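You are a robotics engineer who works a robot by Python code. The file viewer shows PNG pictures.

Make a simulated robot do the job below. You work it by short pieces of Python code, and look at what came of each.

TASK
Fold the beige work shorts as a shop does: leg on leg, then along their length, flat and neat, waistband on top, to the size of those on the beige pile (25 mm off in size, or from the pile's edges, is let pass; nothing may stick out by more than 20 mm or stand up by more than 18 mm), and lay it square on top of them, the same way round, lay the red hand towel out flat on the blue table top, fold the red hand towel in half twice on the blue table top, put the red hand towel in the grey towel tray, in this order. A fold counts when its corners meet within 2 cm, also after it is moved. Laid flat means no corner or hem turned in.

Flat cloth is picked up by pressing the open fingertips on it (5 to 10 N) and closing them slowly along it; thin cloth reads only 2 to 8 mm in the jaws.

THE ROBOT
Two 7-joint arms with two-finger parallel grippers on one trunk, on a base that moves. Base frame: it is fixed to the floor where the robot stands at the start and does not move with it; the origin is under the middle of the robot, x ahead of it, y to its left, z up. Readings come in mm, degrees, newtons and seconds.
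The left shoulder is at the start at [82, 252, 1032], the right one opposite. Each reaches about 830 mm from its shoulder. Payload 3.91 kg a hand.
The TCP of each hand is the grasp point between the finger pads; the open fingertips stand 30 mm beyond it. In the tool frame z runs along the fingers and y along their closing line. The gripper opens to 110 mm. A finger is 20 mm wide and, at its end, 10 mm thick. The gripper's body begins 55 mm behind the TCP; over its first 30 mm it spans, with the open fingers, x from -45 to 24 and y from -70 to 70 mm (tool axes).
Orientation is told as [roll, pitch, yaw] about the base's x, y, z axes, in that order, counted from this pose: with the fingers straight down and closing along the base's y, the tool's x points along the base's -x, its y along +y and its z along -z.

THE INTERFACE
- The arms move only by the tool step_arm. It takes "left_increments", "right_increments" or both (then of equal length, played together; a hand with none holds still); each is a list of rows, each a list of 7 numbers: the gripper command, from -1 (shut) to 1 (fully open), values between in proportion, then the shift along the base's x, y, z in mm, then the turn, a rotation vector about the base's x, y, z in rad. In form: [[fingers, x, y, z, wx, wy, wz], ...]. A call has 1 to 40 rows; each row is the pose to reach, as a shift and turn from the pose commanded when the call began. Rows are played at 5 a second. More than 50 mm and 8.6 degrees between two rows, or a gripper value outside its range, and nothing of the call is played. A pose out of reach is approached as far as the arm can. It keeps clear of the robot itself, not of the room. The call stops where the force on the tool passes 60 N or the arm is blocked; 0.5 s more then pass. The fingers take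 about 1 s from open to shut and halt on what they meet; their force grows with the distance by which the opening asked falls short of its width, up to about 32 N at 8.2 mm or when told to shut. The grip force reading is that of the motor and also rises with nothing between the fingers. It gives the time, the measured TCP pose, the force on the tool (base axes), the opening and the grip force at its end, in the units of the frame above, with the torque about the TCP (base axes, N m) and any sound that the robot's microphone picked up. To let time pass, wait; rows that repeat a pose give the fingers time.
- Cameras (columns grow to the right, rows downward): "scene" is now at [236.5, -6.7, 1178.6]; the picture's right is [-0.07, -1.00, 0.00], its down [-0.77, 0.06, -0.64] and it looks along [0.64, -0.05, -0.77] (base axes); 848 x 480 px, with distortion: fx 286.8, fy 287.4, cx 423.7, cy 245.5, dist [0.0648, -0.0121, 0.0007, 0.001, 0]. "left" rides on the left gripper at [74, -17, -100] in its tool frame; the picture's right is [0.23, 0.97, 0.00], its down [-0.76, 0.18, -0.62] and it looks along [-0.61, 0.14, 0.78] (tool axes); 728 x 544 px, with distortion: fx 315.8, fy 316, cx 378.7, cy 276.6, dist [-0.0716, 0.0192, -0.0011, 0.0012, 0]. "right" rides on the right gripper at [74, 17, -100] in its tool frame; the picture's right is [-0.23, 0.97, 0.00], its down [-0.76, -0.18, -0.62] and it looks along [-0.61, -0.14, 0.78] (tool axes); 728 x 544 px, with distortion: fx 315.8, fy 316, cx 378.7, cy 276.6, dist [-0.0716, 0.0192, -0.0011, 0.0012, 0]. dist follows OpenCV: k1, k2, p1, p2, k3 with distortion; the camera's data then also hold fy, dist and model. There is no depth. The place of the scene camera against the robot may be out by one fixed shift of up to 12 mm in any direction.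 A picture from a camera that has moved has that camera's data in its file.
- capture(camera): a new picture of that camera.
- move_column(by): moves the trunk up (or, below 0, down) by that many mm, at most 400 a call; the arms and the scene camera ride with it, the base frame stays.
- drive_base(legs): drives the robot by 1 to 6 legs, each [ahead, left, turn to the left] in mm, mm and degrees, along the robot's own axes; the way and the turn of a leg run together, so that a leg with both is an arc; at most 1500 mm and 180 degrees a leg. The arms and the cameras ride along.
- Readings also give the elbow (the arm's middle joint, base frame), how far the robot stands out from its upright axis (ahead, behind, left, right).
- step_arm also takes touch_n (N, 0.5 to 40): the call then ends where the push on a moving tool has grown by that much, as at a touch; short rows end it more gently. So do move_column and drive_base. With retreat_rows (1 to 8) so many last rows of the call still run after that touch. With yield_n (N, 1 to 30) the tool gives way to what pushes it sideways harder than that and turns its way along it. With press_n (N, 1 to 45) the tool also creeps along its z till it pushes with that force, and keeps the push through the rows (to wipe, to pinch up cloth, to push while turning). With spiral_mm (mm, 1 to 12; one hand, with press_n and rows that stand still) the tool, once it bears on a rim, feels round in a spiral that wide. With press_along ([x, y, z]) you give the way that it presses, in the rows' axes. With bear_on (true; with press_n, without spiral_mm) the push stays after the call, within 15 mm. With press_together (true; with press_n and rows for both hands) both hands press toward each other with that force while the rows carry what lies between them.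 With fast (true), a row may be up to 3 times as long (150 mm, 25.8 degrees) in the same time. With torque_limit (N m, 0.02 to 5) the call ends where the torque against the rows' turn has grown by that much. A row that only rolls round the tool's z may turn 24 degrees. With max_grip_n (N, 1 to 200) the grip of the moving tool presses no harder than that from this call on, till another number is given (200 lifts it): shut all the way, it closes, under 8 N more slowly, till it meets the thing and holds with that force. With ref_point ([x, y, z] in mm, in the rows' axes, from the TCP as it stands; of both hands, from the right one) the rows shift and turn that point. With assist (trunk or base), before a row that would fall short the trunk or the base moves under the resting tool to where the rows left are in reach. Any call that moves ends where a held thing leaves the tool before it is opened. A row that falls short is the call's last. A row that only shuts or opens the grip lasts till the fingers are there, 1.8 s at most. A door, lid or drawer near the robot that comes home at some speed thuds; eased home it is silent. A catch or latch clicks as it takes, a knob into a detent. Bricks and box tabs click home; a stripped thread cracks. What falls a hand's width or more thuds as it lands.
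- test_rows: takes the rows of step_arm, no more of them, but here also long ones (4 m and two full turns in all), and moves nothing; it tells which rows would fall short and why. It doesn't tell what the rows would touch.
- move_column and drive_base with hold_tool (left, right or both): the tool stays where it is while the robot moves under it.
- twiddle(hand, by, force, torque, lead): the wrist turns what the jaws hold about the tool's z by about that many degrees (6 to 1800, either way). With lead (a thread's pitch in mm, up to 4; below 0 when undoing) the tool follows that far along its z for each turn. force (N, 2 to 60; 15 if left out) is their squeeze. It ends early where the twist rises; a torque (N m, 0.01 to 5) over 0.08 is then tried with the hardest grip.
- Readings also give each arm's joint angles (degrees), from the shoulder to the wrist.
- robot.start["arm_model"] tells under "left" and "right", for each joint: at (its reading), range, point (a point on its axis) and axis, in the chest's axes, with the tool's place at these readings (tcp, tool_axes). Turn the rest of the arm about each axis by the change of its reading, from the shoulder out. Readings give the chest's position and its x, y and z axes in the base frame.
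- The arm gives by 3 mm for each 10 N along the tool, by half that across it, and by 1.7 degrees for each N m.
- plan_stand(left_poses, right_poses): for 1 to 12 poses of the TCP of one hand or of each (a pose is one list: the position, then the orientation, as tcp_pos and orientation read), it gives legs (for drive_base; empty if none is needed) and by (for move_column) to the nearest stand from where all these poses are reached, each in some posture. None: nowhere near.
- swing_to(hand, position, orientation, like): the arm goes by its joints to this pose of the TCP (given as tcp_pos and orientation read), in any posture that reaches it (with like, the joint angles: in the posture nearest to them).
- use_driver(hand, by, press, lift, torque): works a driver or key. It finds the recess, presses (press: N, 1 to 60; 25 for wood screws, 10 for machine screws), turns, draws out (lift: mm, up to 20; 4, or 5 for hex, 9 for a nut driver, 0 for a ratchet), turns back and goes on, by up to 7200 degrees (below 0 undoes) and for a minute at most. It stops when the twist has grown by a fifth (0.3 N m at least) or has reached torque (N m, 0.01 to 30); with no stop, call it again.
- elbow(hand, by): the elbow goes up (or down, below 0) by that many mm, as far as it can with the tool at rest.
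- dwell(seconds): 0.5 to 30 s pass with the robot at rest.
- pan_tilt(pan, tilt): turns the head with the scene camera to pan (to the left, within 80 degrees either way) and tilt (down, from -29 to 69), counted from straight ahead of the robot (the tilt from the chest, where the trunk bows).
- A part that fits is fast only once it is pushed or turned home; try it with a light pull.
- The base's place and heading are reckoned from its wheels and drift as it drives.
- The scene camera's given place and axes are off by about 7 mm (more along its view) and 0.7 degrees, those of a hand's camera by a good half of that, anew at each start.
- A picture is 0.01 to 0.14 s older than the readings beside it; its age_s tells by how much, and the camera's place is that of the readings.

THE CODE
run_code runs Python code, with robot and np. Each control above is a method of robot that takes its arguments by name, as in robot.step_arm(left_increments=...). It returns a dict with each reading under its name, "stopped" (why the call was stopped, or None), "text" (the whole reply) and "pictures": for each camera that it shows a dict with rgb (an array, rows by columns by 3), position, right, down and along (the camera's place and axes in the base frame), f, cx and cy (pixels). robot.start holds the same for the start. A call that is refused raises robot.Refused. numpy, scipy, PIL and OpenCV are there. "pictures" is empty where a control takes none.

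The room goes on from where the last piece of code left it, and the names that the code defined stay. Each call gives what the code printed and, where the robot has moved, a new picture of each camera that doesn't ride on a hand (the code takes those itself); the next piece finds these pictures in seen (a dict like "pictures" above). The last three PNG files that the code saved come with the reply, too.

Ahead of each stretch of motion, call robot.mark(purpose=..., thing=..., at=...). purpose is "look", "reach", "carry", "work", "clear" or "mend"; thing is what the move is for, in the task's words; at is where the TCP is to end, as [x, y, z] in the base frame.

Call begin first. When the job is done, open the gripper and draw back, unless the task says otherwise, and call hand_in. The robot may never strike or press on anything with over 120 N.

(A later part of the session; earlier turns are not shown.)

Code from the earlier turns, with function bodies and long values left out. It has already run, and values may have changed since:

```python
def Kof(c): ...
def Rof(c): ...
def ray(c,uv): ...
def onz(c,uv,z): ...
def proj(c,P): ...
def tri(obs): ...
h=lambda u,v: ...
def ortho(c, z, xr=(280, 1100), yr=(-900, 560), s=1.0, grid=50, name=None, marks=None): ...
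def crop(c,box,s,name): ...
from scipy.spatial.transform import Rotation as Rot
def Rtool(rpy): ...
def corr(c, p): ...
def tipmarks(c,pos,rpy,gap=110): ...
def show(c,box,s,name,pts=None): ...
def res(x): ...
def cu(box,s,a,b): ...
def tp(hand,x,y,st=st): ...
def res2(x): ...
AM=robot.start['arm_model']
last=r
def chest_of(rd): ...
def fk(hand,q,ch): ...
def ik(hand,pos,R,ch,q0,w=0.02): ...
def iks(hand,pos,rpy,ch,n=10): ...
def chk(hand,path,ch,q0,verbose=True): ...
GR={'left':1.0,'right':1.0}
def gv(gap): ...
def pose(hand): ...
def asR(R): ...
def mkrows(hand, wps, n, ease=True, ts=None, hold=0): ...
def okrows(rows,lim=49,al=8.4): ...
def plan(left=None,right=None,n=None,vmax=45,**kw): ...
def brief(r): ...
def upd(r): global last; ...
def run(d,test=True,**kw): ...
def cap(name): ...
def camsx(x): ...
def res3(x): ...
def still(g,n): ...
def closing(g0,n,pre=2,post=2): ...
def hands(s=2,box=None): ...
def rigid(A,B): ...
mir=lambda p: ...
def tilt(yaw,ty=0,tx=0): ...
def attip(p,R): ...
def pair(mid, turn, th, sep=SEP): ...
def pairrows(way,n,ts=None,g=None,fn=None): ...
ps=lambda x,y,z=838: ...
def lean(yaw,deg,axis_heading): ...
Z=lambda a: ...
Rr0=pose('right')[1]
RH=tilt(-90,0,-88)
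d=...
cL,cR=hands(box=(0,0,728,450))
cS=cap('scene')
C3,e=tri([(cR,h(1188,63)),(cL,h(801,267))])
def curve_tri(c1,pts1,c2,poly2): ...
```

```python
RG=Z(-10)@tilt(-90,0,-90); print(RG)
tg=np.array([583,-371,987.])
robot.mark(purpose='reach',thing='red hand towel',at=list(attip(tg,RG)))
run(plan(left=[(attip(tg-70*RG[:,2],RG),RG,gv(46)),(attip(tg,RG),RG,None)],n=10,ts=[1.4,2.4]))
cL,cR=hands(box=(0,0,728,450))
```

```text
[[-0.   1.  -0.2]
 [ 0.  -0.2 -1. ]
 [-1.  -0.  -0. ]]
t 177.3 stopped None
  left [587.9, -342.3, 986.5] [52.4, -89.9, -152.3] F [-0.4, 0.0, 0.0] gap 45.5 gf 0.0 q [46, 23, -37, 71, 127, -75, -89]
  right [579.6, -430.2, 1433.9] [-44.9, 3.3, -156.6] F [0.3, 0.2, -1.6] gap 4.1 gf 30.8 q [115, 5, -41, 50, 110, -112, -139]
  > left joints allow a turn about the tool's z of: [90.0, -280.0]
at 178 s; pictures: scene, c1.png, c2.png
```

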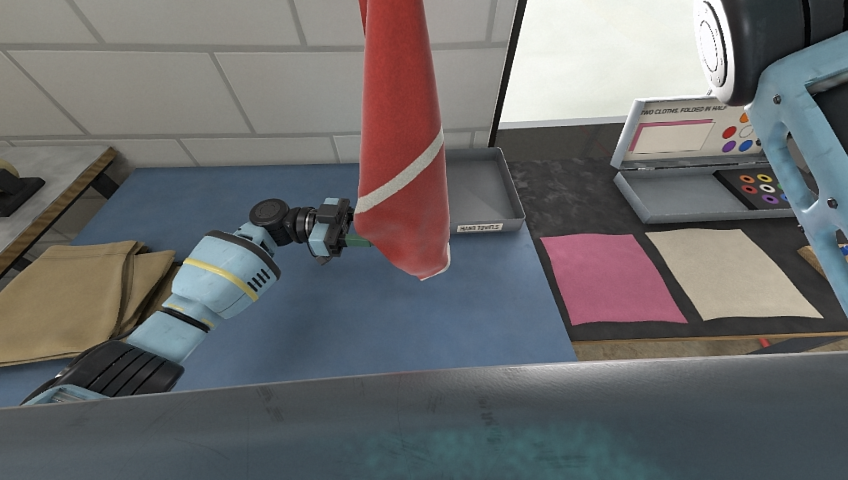

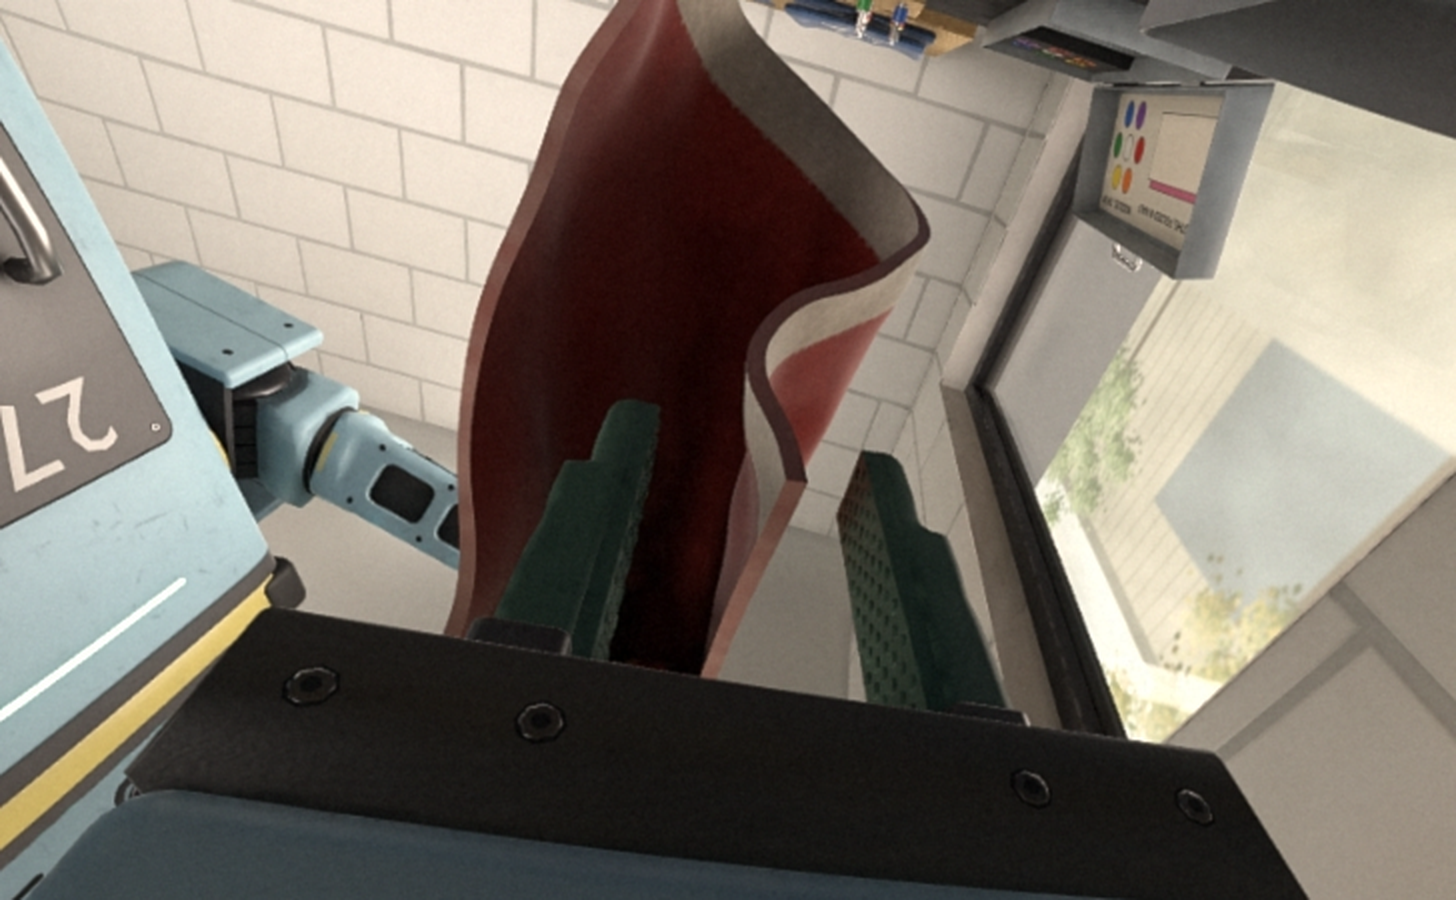

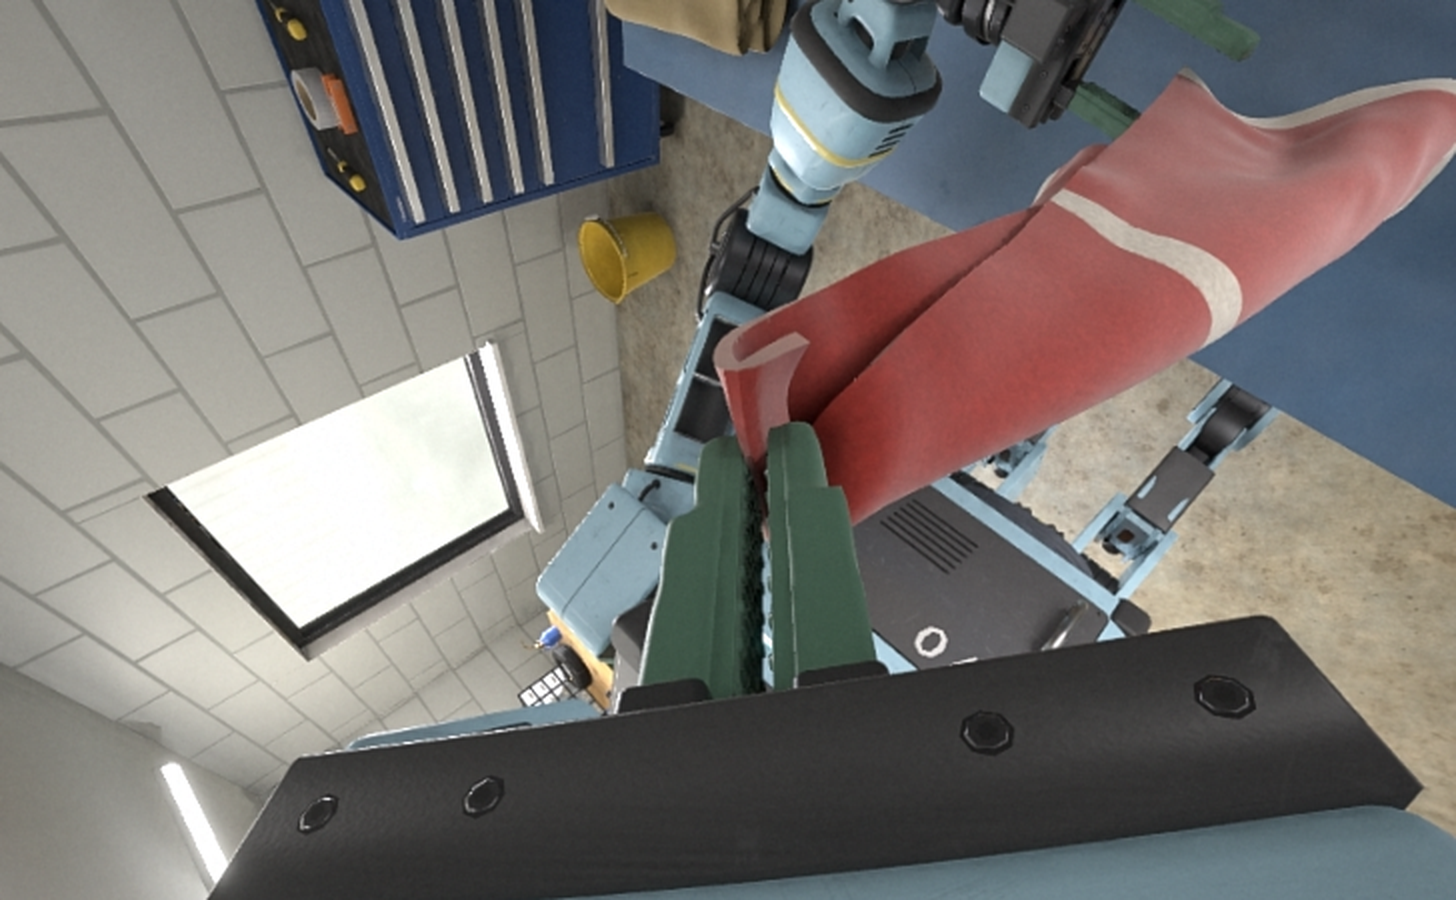

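```python
print(last['text'])
cL,cR=hands()
c=cap('scene'); 
from PIL import Image
Image.fromarray(c['rgb']).resize((1696,960),Image.LANCZOS).save('s.png')
```

```text
time: 177.3
left_tcp_pos: [587.9, -342.3, 986.5]
left_orientation: [52.4, -89.9, -152.3]
left_contact_force: [-0.4, 0.0, 0.0]
left_moment: [0.02, -0.03, 0.02]
left_finger_gap: 45.5
left_grip_force: 0.0
left_joint angles: [46.0, 22.9, -37.4, 71.3, 126.9, -74.9, -89.2]
left_elbow: [335.0, -41.0, 1006.0]
right_tcp_pos: [579.6, -430.2, 1433.9]
right_orientation: [-44.9, 3.3, -156.6]
right_contact_force: [0.3, 0.2, -1.6]
right_moment: [0.04, 0.07, -0.03]
right_finger_gap: 4.1
right_grip_force: 30.8
right_joint angles: [114.9, 5.2, -40.6, 49.5, 110.3, -111.5, -138.8]
right_elbow: [437.0, -671.1, 1353.0]
left joints allow a turn about the tool's z of: [90.0, -280.0]
trunk travel left (down, up): [-500.0, 14.0]
robot x, y, heading: [116.1, -400.6, -1.3]
stands out: [600.0, 280.0, 440.0, 340.0]
chest position: [106.0, -401.4, 1251.6]
chest axes: [[0.983, -0.0201, -0.1824], [0.0204, 0.9998, 0.0], [0.1823, -0.0037, 0.9832]]
head pan, tilt: [-3.9, 51.9]
at 182 s; pictures: c1.png, c2.png, s.png
```

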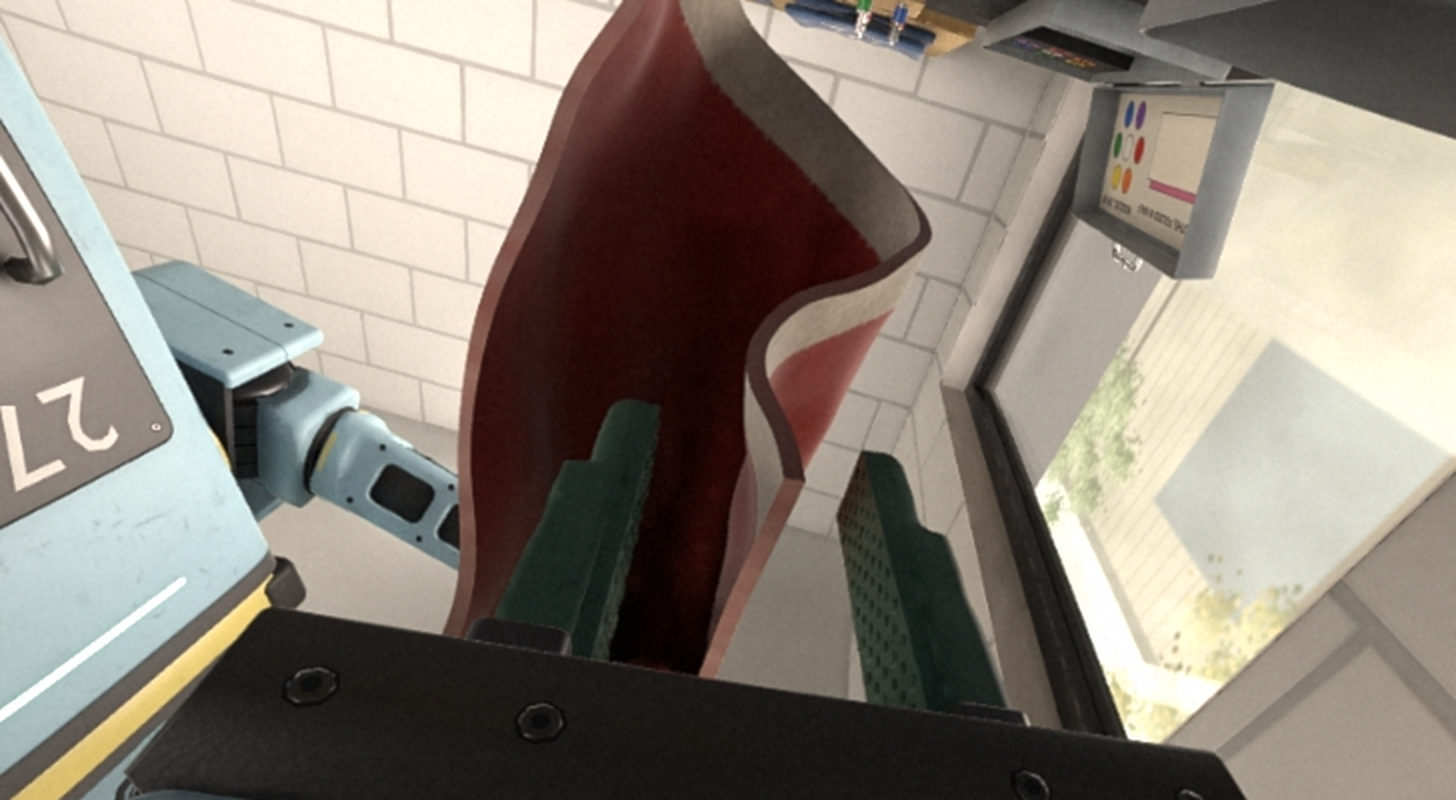

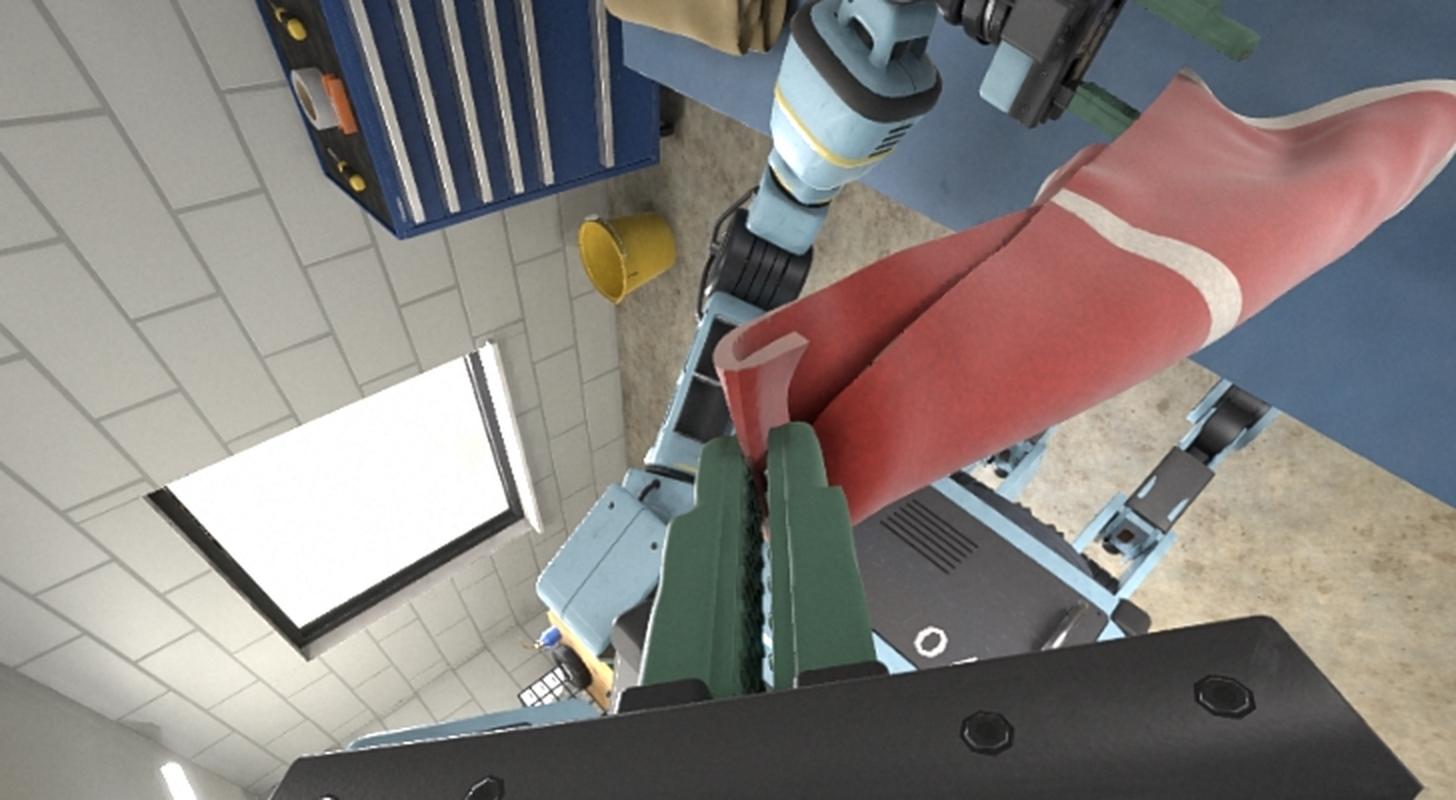

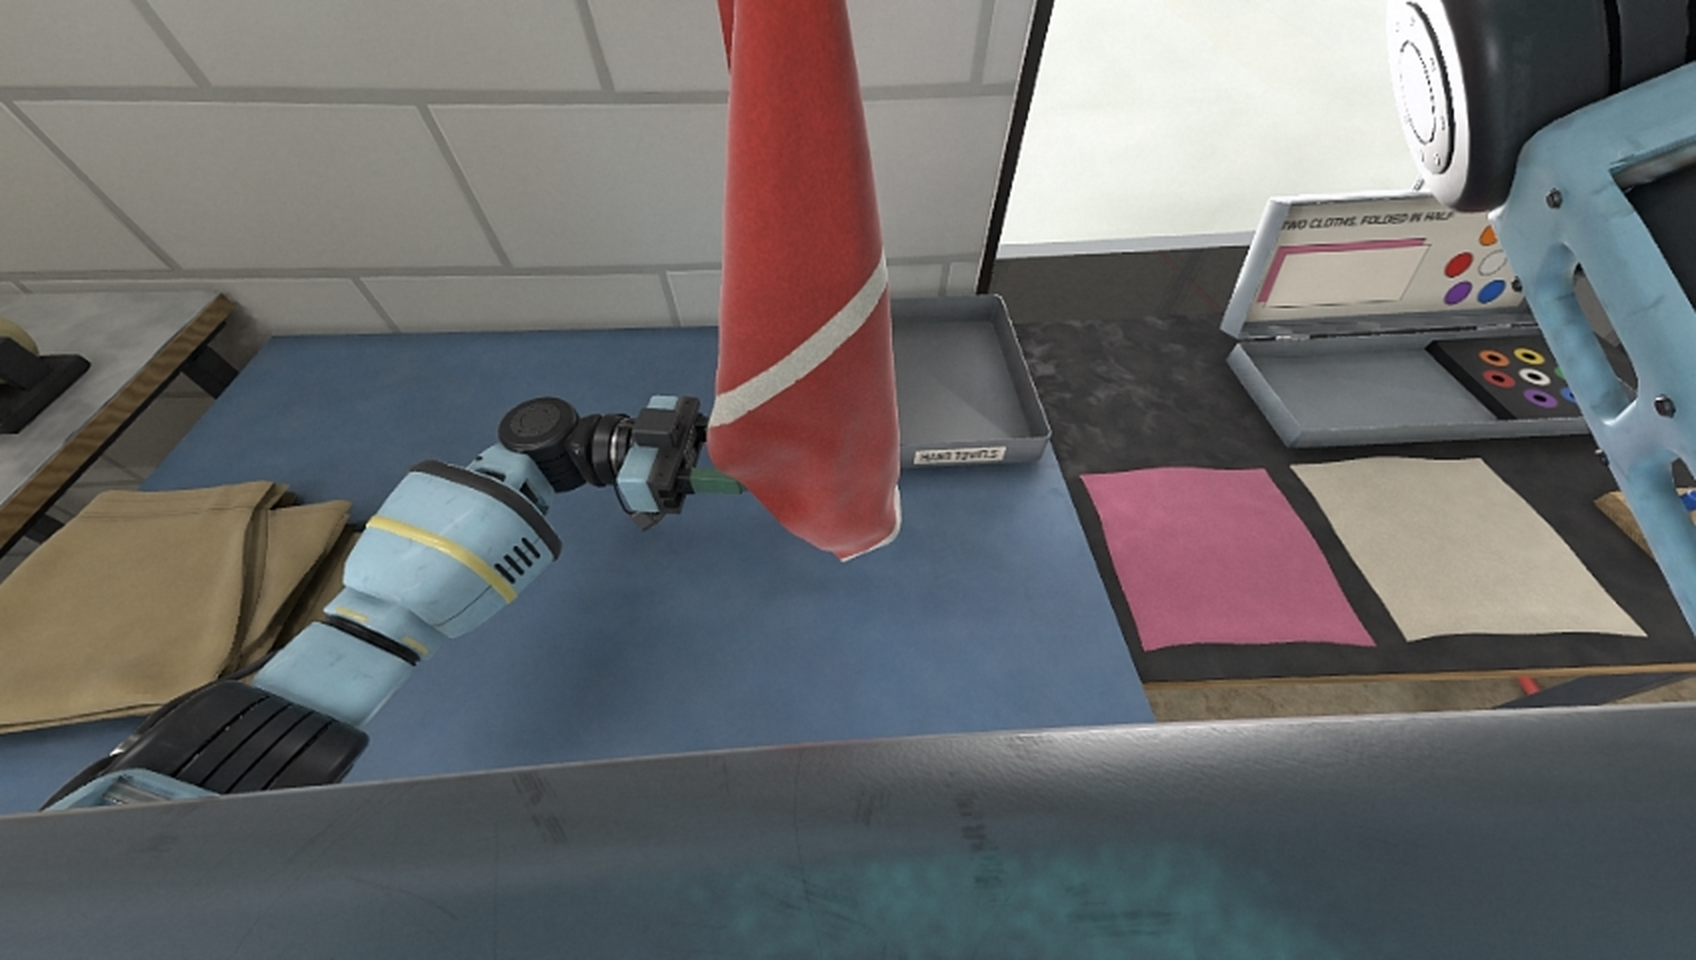

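```python
robot.mark(purpose='reach',thing='red hand towel (second corner)',at=[588,-342,987])
r=run({'left_increments':closing(GR['left'],4,0,2)},test=False)
cL,cR=hands()
```

```text
t 184.0 stopped None
  left [588.1, -341.8, 987.6] [58.6, -89.9, -158.6] F [-0.5, -0.1, -0.1] gap 3.1 gf 32.4 q [46, 23, -37, 71, 127, -75, -89]
  right [579.7, -430.3, 1433.9] [-44.9, 3.3, -156.6] F [0.2, 0.0, -1.7] gap 4.1 gf 31.1 q [115, 5, -41, 50, 110, -112, -139]
  > left joints allow a turn about the tool's z of: [90.0, -280.0]
at 185 s; pictures: scene, c1.png, c2.png
```

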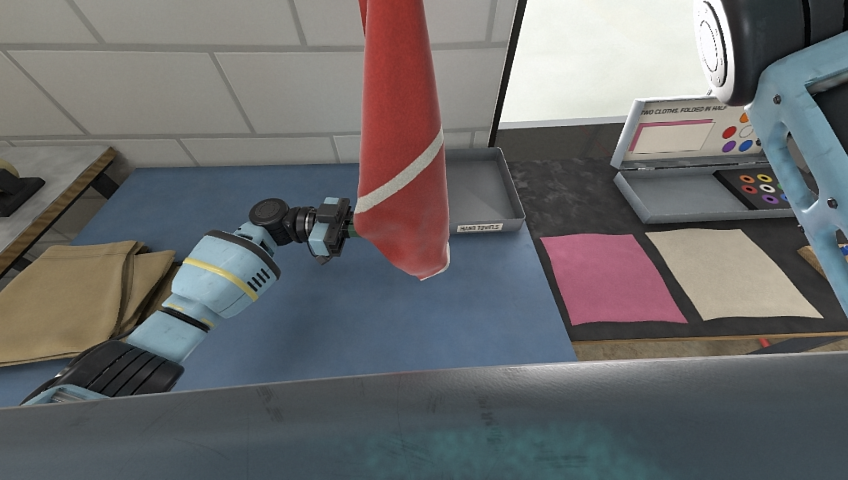

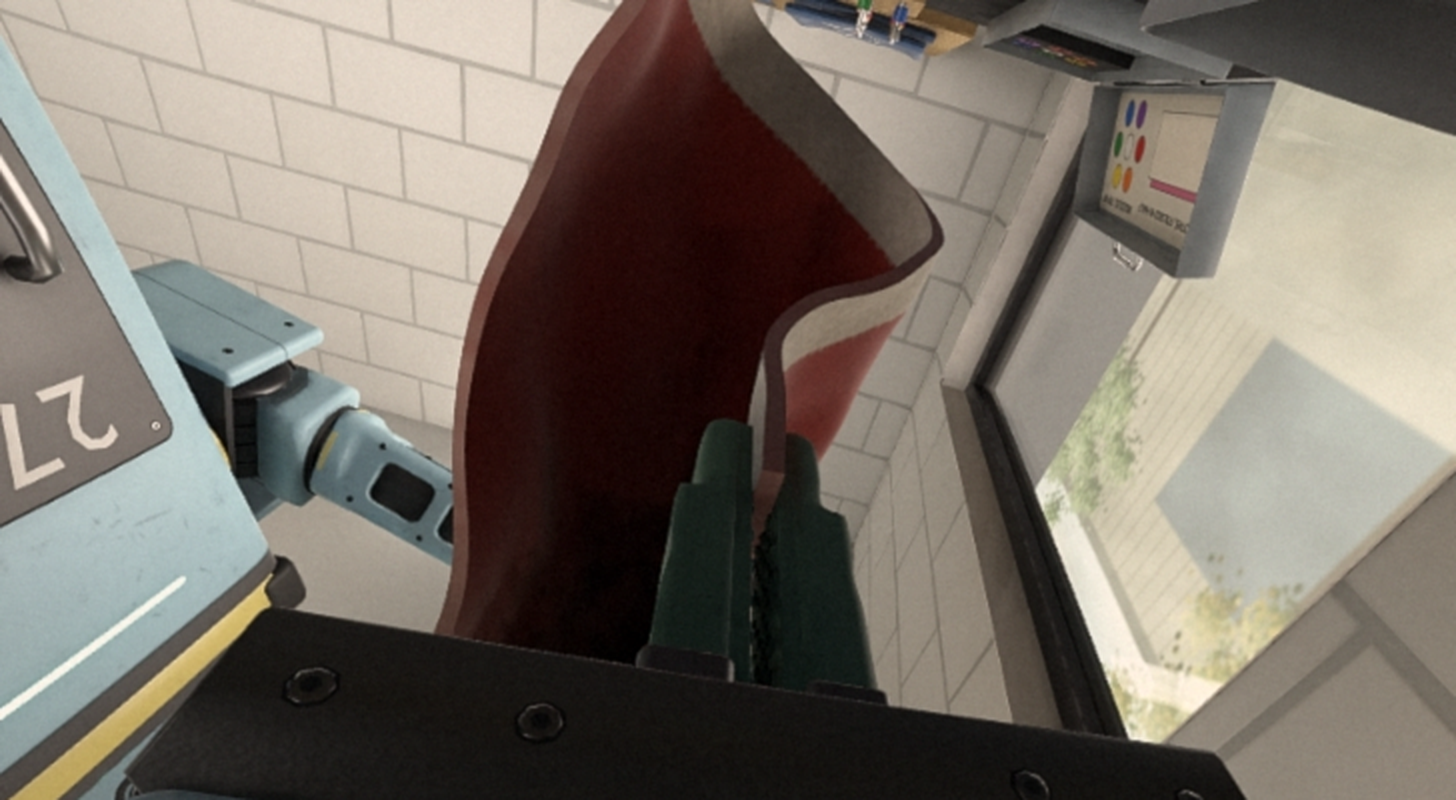

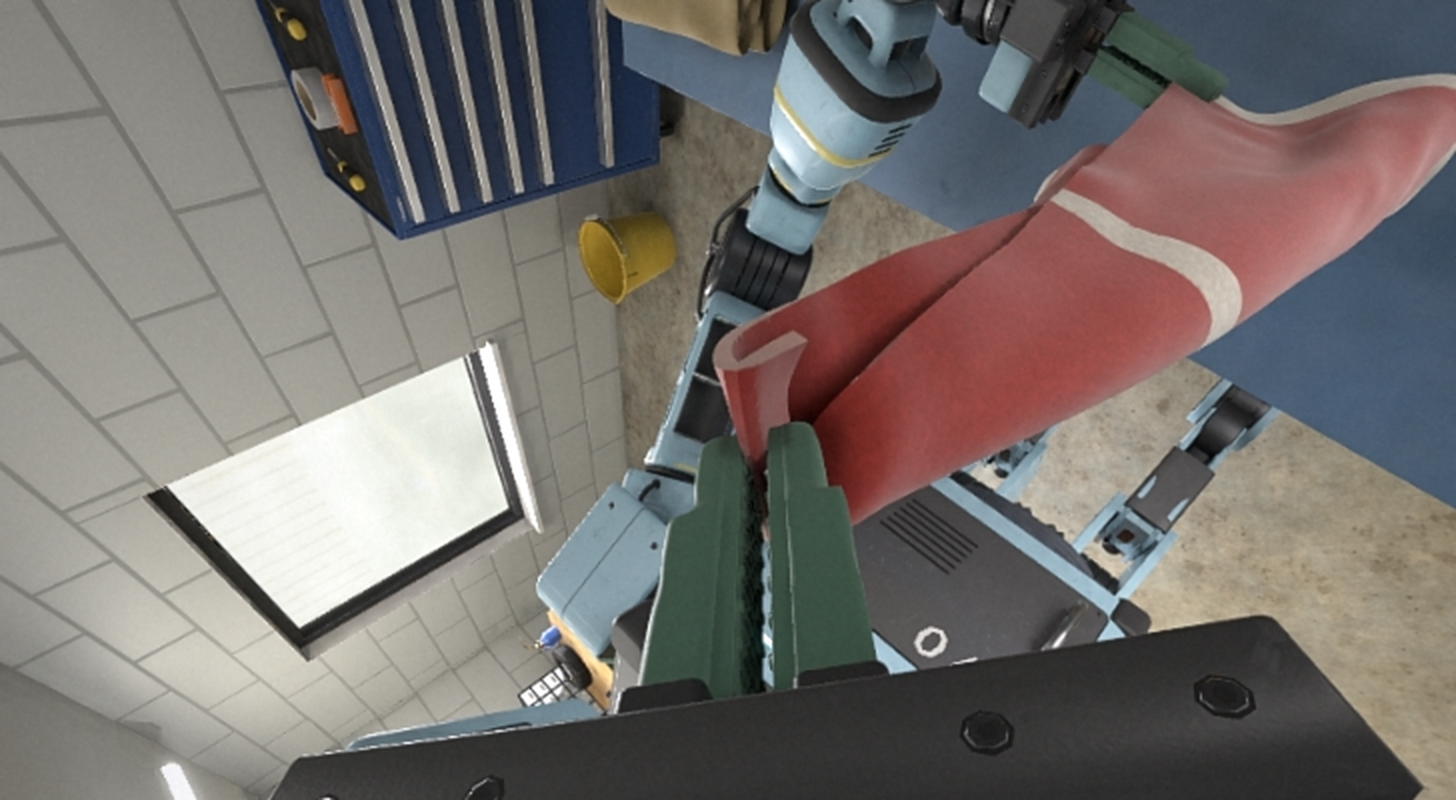

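```python
print(AM['left']['range'],AM['right']['range'])
ch=chest_of(last)
qL=last['left_joint angles'] if 'left_joint angles' in last else None
print([k for k in last.keys()])
```

```text
[[-66.0, 170.0], [-23.0, 147.0], [-147.0, 147.0], [2.0, 144.0], [-164.0, 164.0], [-115.0, 115.0], [-172.0, 172.0]] [[-66.0, 170.0], [-23.0, 147.0], [-147.0, 147.0], [2.0, 144.0], [-164.0, 164.0], [-115.0, 115.0], [-172.0, 172.0]]
['stopped', 'text', 'time', 'left_tcp_pos', 'left_orientation', 'left_contact_force', 'left_mean force', 'left_moment', 'left_finger_gap', 'left_grip_force', 'left_joint angles', 'left_elbow', 'right_tcp_pos', 'right_orientation', 'right_contact_force', 'right_mean force', 'right_moment', 'right_finger_gap', 'right_grip_force', 'right_joint angles', 'right_elbow', "left joints allow a turn about the tool's z of", 'trunk travel left (down, up)', 'robot x, y, heading', 'stands out', 'chest position', 'chest axes', 'head pan, tilt', 'pictures']
at 185 s; pictures: none, as the robot has not moved
```

```python
qL=np.array(last['left_joint angles']);qR=np.array(last['right_joint angles'])
pR,RR_=pose('right'); pL,RL_=pose('left')
print('right spread'); 
chk('right',[([600,-470,1300],Z(60)@tilt(90,-45)),([620,-480,1200],tilt(90,-45)),([620,-480,1000],tilt(90,-45)),([450,-480,860],tilt(90,-30))],ch,qR)
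print('left spread')
chk('left',[([600,-200,1100],tilt(-90,-20,-45)),([620,-60,1200],tilt(-90,-45)),([620,-60,1000],tilt(-90,-45)),([450,-60,860],tilt(-90,-30))],ch,qL)
print('left regrasp')
for hd in(-70,-45,-20,0):
    R=Z(hd+90)@tilt(-90,0,-90); dirv=R[:,2]
    ax=np.array([575,-410,987.])
    print(hd); chk('left',[(attip(ax-135*dirv,R),R),(attip(ax-40*dirv,R),R)],ch,qL)
```

```text
right spread
   [ 600 -470 1300] [107.3  35.1 -66.2 100.1  95.6 -71.4 -82.7] err 0 0.0 marg 44 j6 elb [ 401.7 -828.2 1294.3]
   [ 620 -480 1200] [118.   26.3 -94.6 110.8  60.9 -82.8  -3.7] err 0 0.0 marg 32 j6 elb [ 415.9 -780.6 1339.4]
   [ 620 -480 1000] [ 85.5  26.1 -92.8 109.2  29.  -81.9  -2. ] err 0 0.0 marg 33 j6 elb [ 419.  -779.7 1166. ]
   [ 450 -480  860] [ 62.   27.8 -95.8 121.1  18.7 -90.8   4.9] err 0 0.0 marg 23 j4 elb [ 357.4 -787.2 1053.7]
left spread
   [ 600 -200 1100] [ 63.1  57.3 -46.  109.4  94.4 -60.9 -48.8] err 0 0.0 marg 35 j4 elb [ 306.4  115.  1144.4]
   [ 620  -60 1200] [ 97.8  70.3 -70.7 119.3  63.  -75.7 -39.3] err 0 0.0 marg 25 j4 elb [ 276.2  151.1 1251.2]
   [ 620  -60 1000] [ 60.5  68.4 -63.7 117.7  34.7 -58.6 -30.2] err 0 0.0 marg 26 j4 elb [ 258.6  147.2 1163.3]
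   [450 -60 860] [ 26.8  75.4 -58.3 129.3  20.4 -56.5 -18.7] err 0 0.0 marg 15 j4 elb [ 183.   164.7 1148. ]
left regrasp
-70
   [ 518.6 -255.   987. ] [  8.6  23.2  -4.3 108.9 105.  -58.4 -73.7] err 0 0.0 marg 35 j4 elb [153.4 -21.3 940.3]
   [ 551.1 -344.2  987. ] [ 18.4  19.6 -19.3 104.2  98.  -47.2 -70.3] err 0 0.0 marg 40 j4 elb [204.4 -49.2 937.9]
-45
   [ 458.3 -293.3  987. ] [ 21.8  56.6 -60.9 130.2 108.   23.2 -71.5] err 0 0.0 marg 14 j4 elb [ 190.9  112.3 1049.6]
   [ 525.5 -360.5  987. ] [ 47.7  44.9 -80.6 119.1 121.9  31.  -76.1] err 0 0.0 marg 25 j4 elb [ 294.3   60.7 1046.4]
-20
   [ 420.  -353.6  987. ] [   5.9   30.   -61.2  132.1  111.3   49.7 -107.2] err 0 0.0 marg 12 j4 elb [123.9  -6.1 946.4]
   [ 509.2 -386.1  987. ] [  25.2   25.4  -65.1  120.4  123.7   53.1 -105.2] err 0 0.0 marg 24 j4 elb [224.9 -33.7 949. ]
0
   [ 410. -410.  987.] [  -0.5    5.5  -63.   118.5   92.    63.2 -110.8] err 0 0.0 marg 25 j4 elb [  80.6 -143.6  917.7]
   [ 505. -410.  987.] [  15.9    5.9  -59.9  111.1  107.1   65.1 -110.6] err 0 0.0 marg 29 j2 elb [ 177.7 -142.6  917.2]
at 185 s; pictures: none, as the robot has not moved
```

```python
robot.mark(purpose='mend',thing='red hand towel (undo the twist before spreading)',at=[520,-255,987])
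Rw=Z(-65+90)@tilt(-90,0,-90)
pw=attip(np.array([575,-410,987.])-150*Rw[:,2],Rw)
dl=plan(left=[(pL+np.array([4,50,0]),None,gv(45)),(pw,Rw,gv(45))],n=7) if False else None
g45=gv(45)
GRs=GR['left']; GR['left']=g45
rowsL=mkrows('left',[(pL+np.array([0,50,0]),RL_,g45),(pw,Rw,g45)],7)
GR['left']=GRs
N=15
u=np.arange(1,N+1)/N; u=0.45*u+0.55*(3*u**2-2*u**3)
rowsR=[[-1.,0,0,0]+list(map(float,RR_[:,2]*np.radians(195)*k)) for k in u]
print(np.degrees(np.diff(u)*np.radians(195)).max(), okrows(rowsL))
L=still(g45,2)+rowsL; Rr=still(-1,6)+rowsR
L=L+[L[-1]]*(len(Rr)-len(L))
d={'left_increments':L,'right_increments':Rr}
print(robot.test_rows(**d)['text'])
```

```text
16.559111111111086 True
every row is in reach
at 185 s; pictures: scene
```

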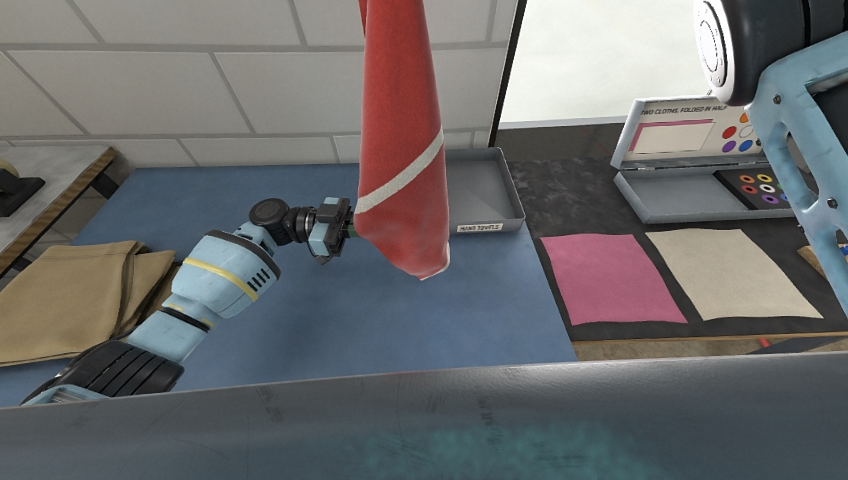

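```python
r=run(d,test=False)
cL,cR=hands()
c=cap('scene'); Image.fromarray(c['rgb']).resize((1696,960),Image.LANCZOS).save('s.png')
```

```text
t 192.9 stopped None
  left [499.5, -246.6, 986.9] [-10.6, -89.9, -54.5] F [-0.5, -0.1, -0.2] gap 44.6 gf 0.1 q [7, 43, -19, 115, 125, -34, -85]
  right [579.4, -430.5, 1434.2] [44.5, 7.4, 12.9] F [0.3, 0.1, -1.6] gap 4.0 gf 30.6 q [124, 12, -68, 50, 134, -101, 50]
  > left joints allow a turn about the tool's z of: [100.0, -290.0]
  > right joints allow a turn about the tool's z of: [130.0, -230.0]
at 194 s; pictures: scene, c1.png, c2.png, s.png
```

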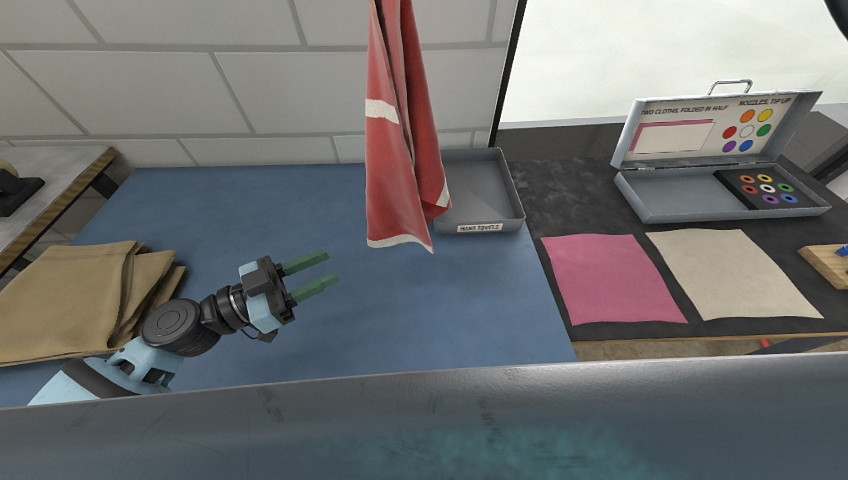

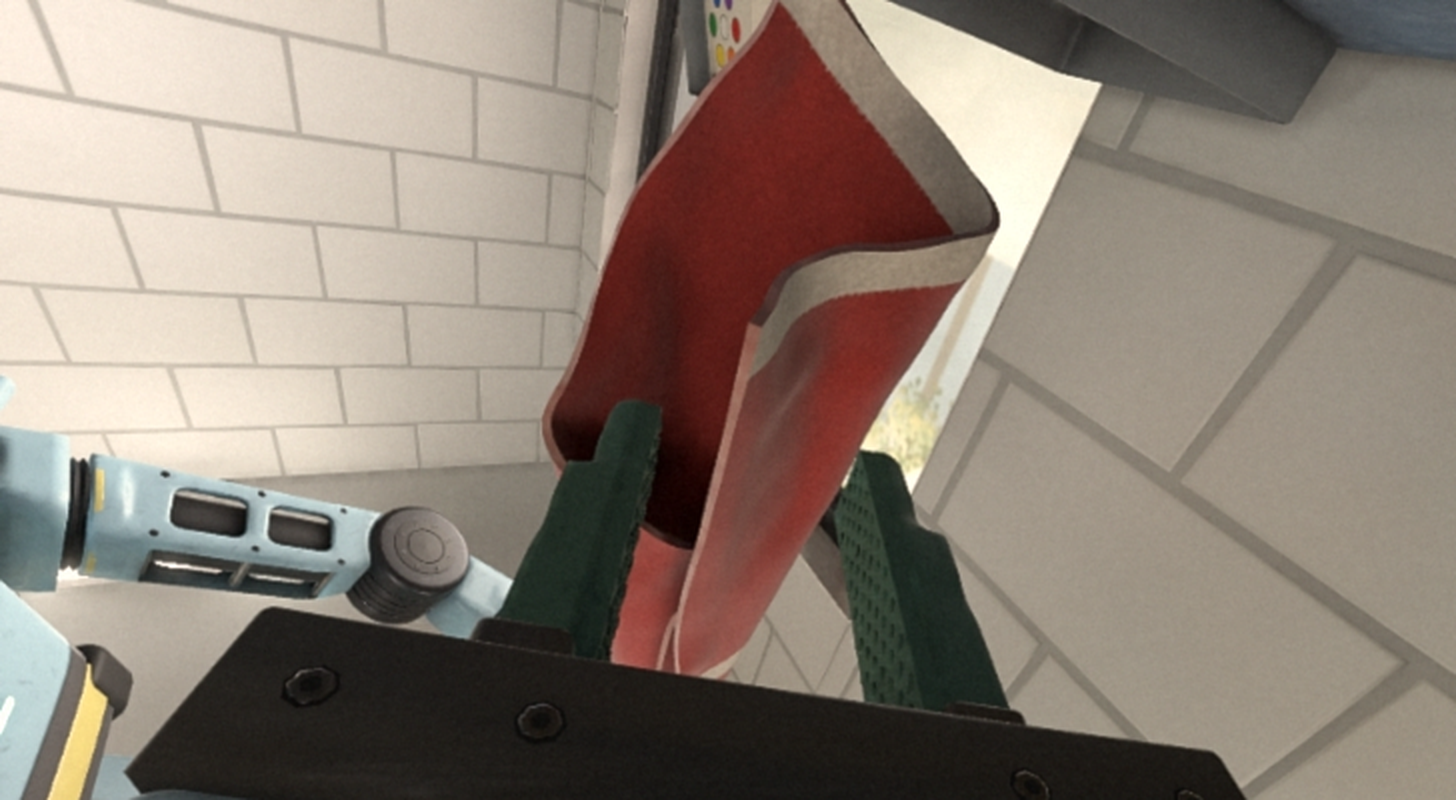

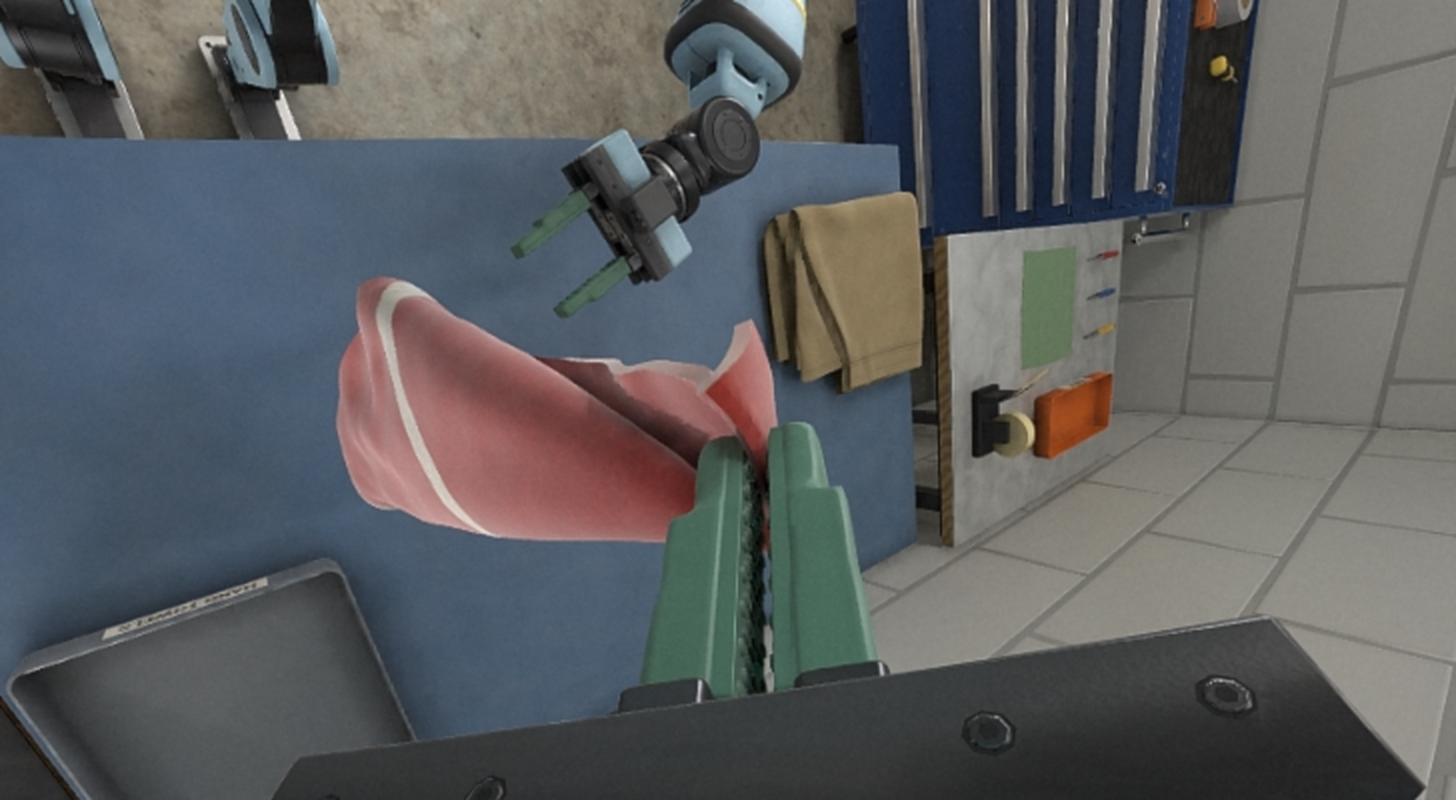

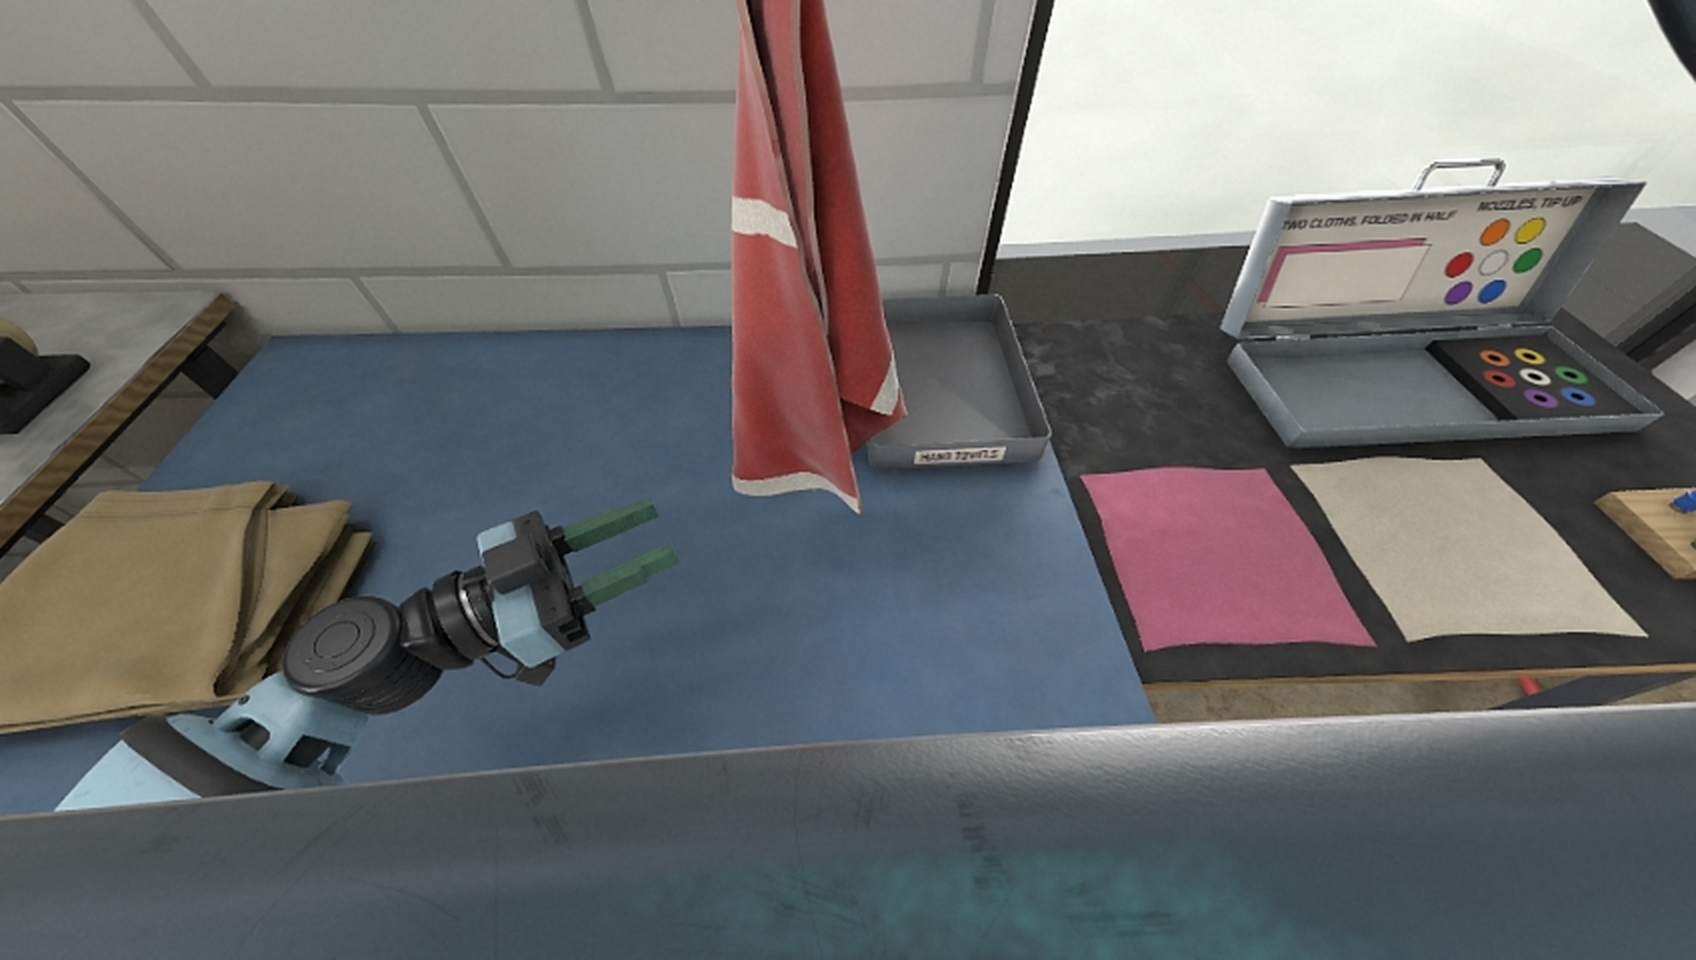

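```python
C3,e=tri([(c,h(859,513)),(cL,h(756,324))]); print(C3,e)
Bk,e=tri([(c,h(733,490)),(cL,h(998,222))]); print(Bk,e)
for a,b in [((835,493),(778,280)),((815,488),(810,258)),((790,490),(870,247))]:
    print(tri([(c,h(*a)),(cL,h(*b))]))
show(c,(350,200,470,270),10,'s.png'); show(cL,(330,80,520,240),6,'c1.png')
```

```text
[ 551.9 -424.8  987.1] [34.9, 34.9]
[ 598.2 -318.1  931.7] [2.1, 2.1]
(array([ 569.4, -414.4,  974. ]), [17.8, 17.8])
(array([ 578.7, -398.7,  963.4]), [11.5, 11.5])
(array([ 587.3, -373.2,  950.7]), [10.9, 10.9])
at 194 s; pictures: s.png, c1.png
```

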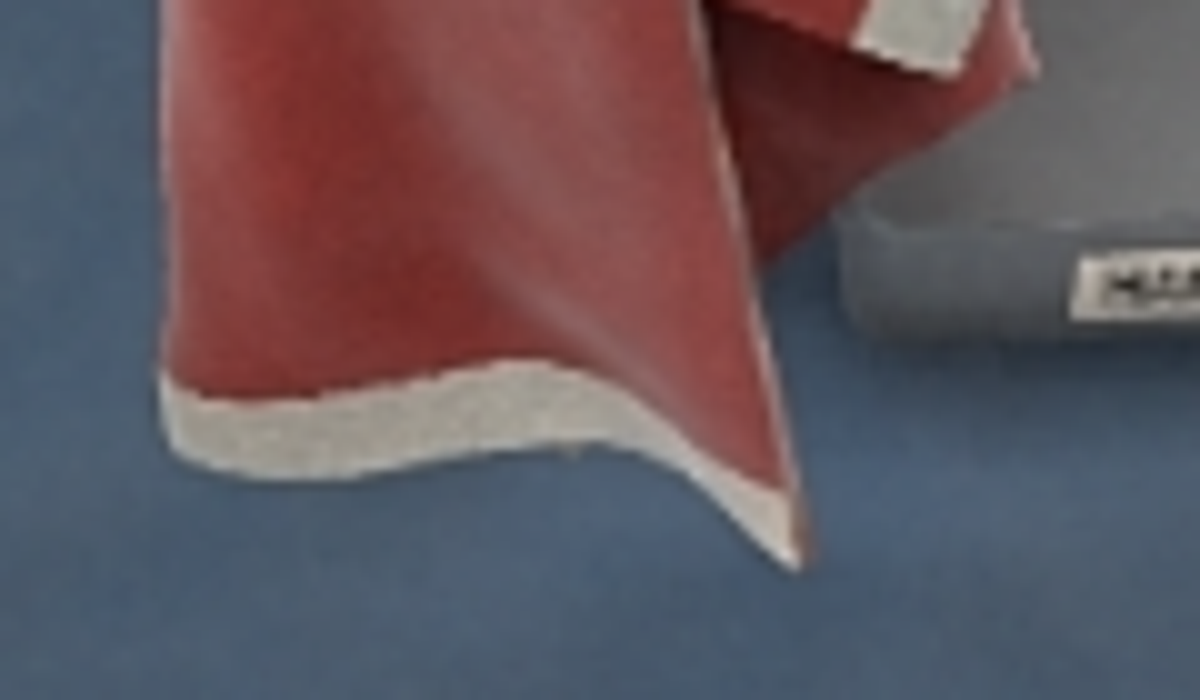

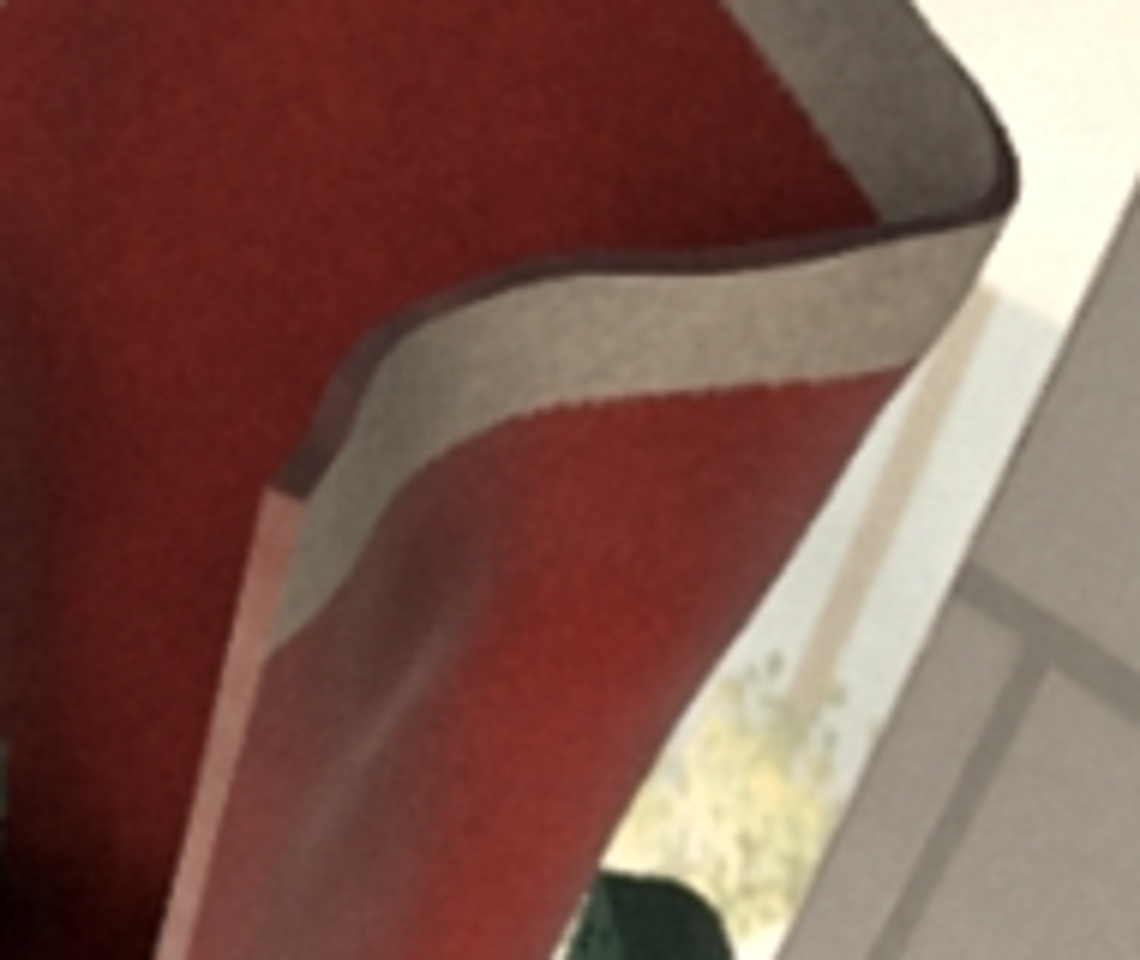

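```python
cL,cR=hands()
c=cap('scene'); Image.fromarray(c['rgb']).resize((1696,960),Image.LANCZOS).save('s.png')
```

```text
at 199 s; pictures: c1.png, c2.png, s.png
```

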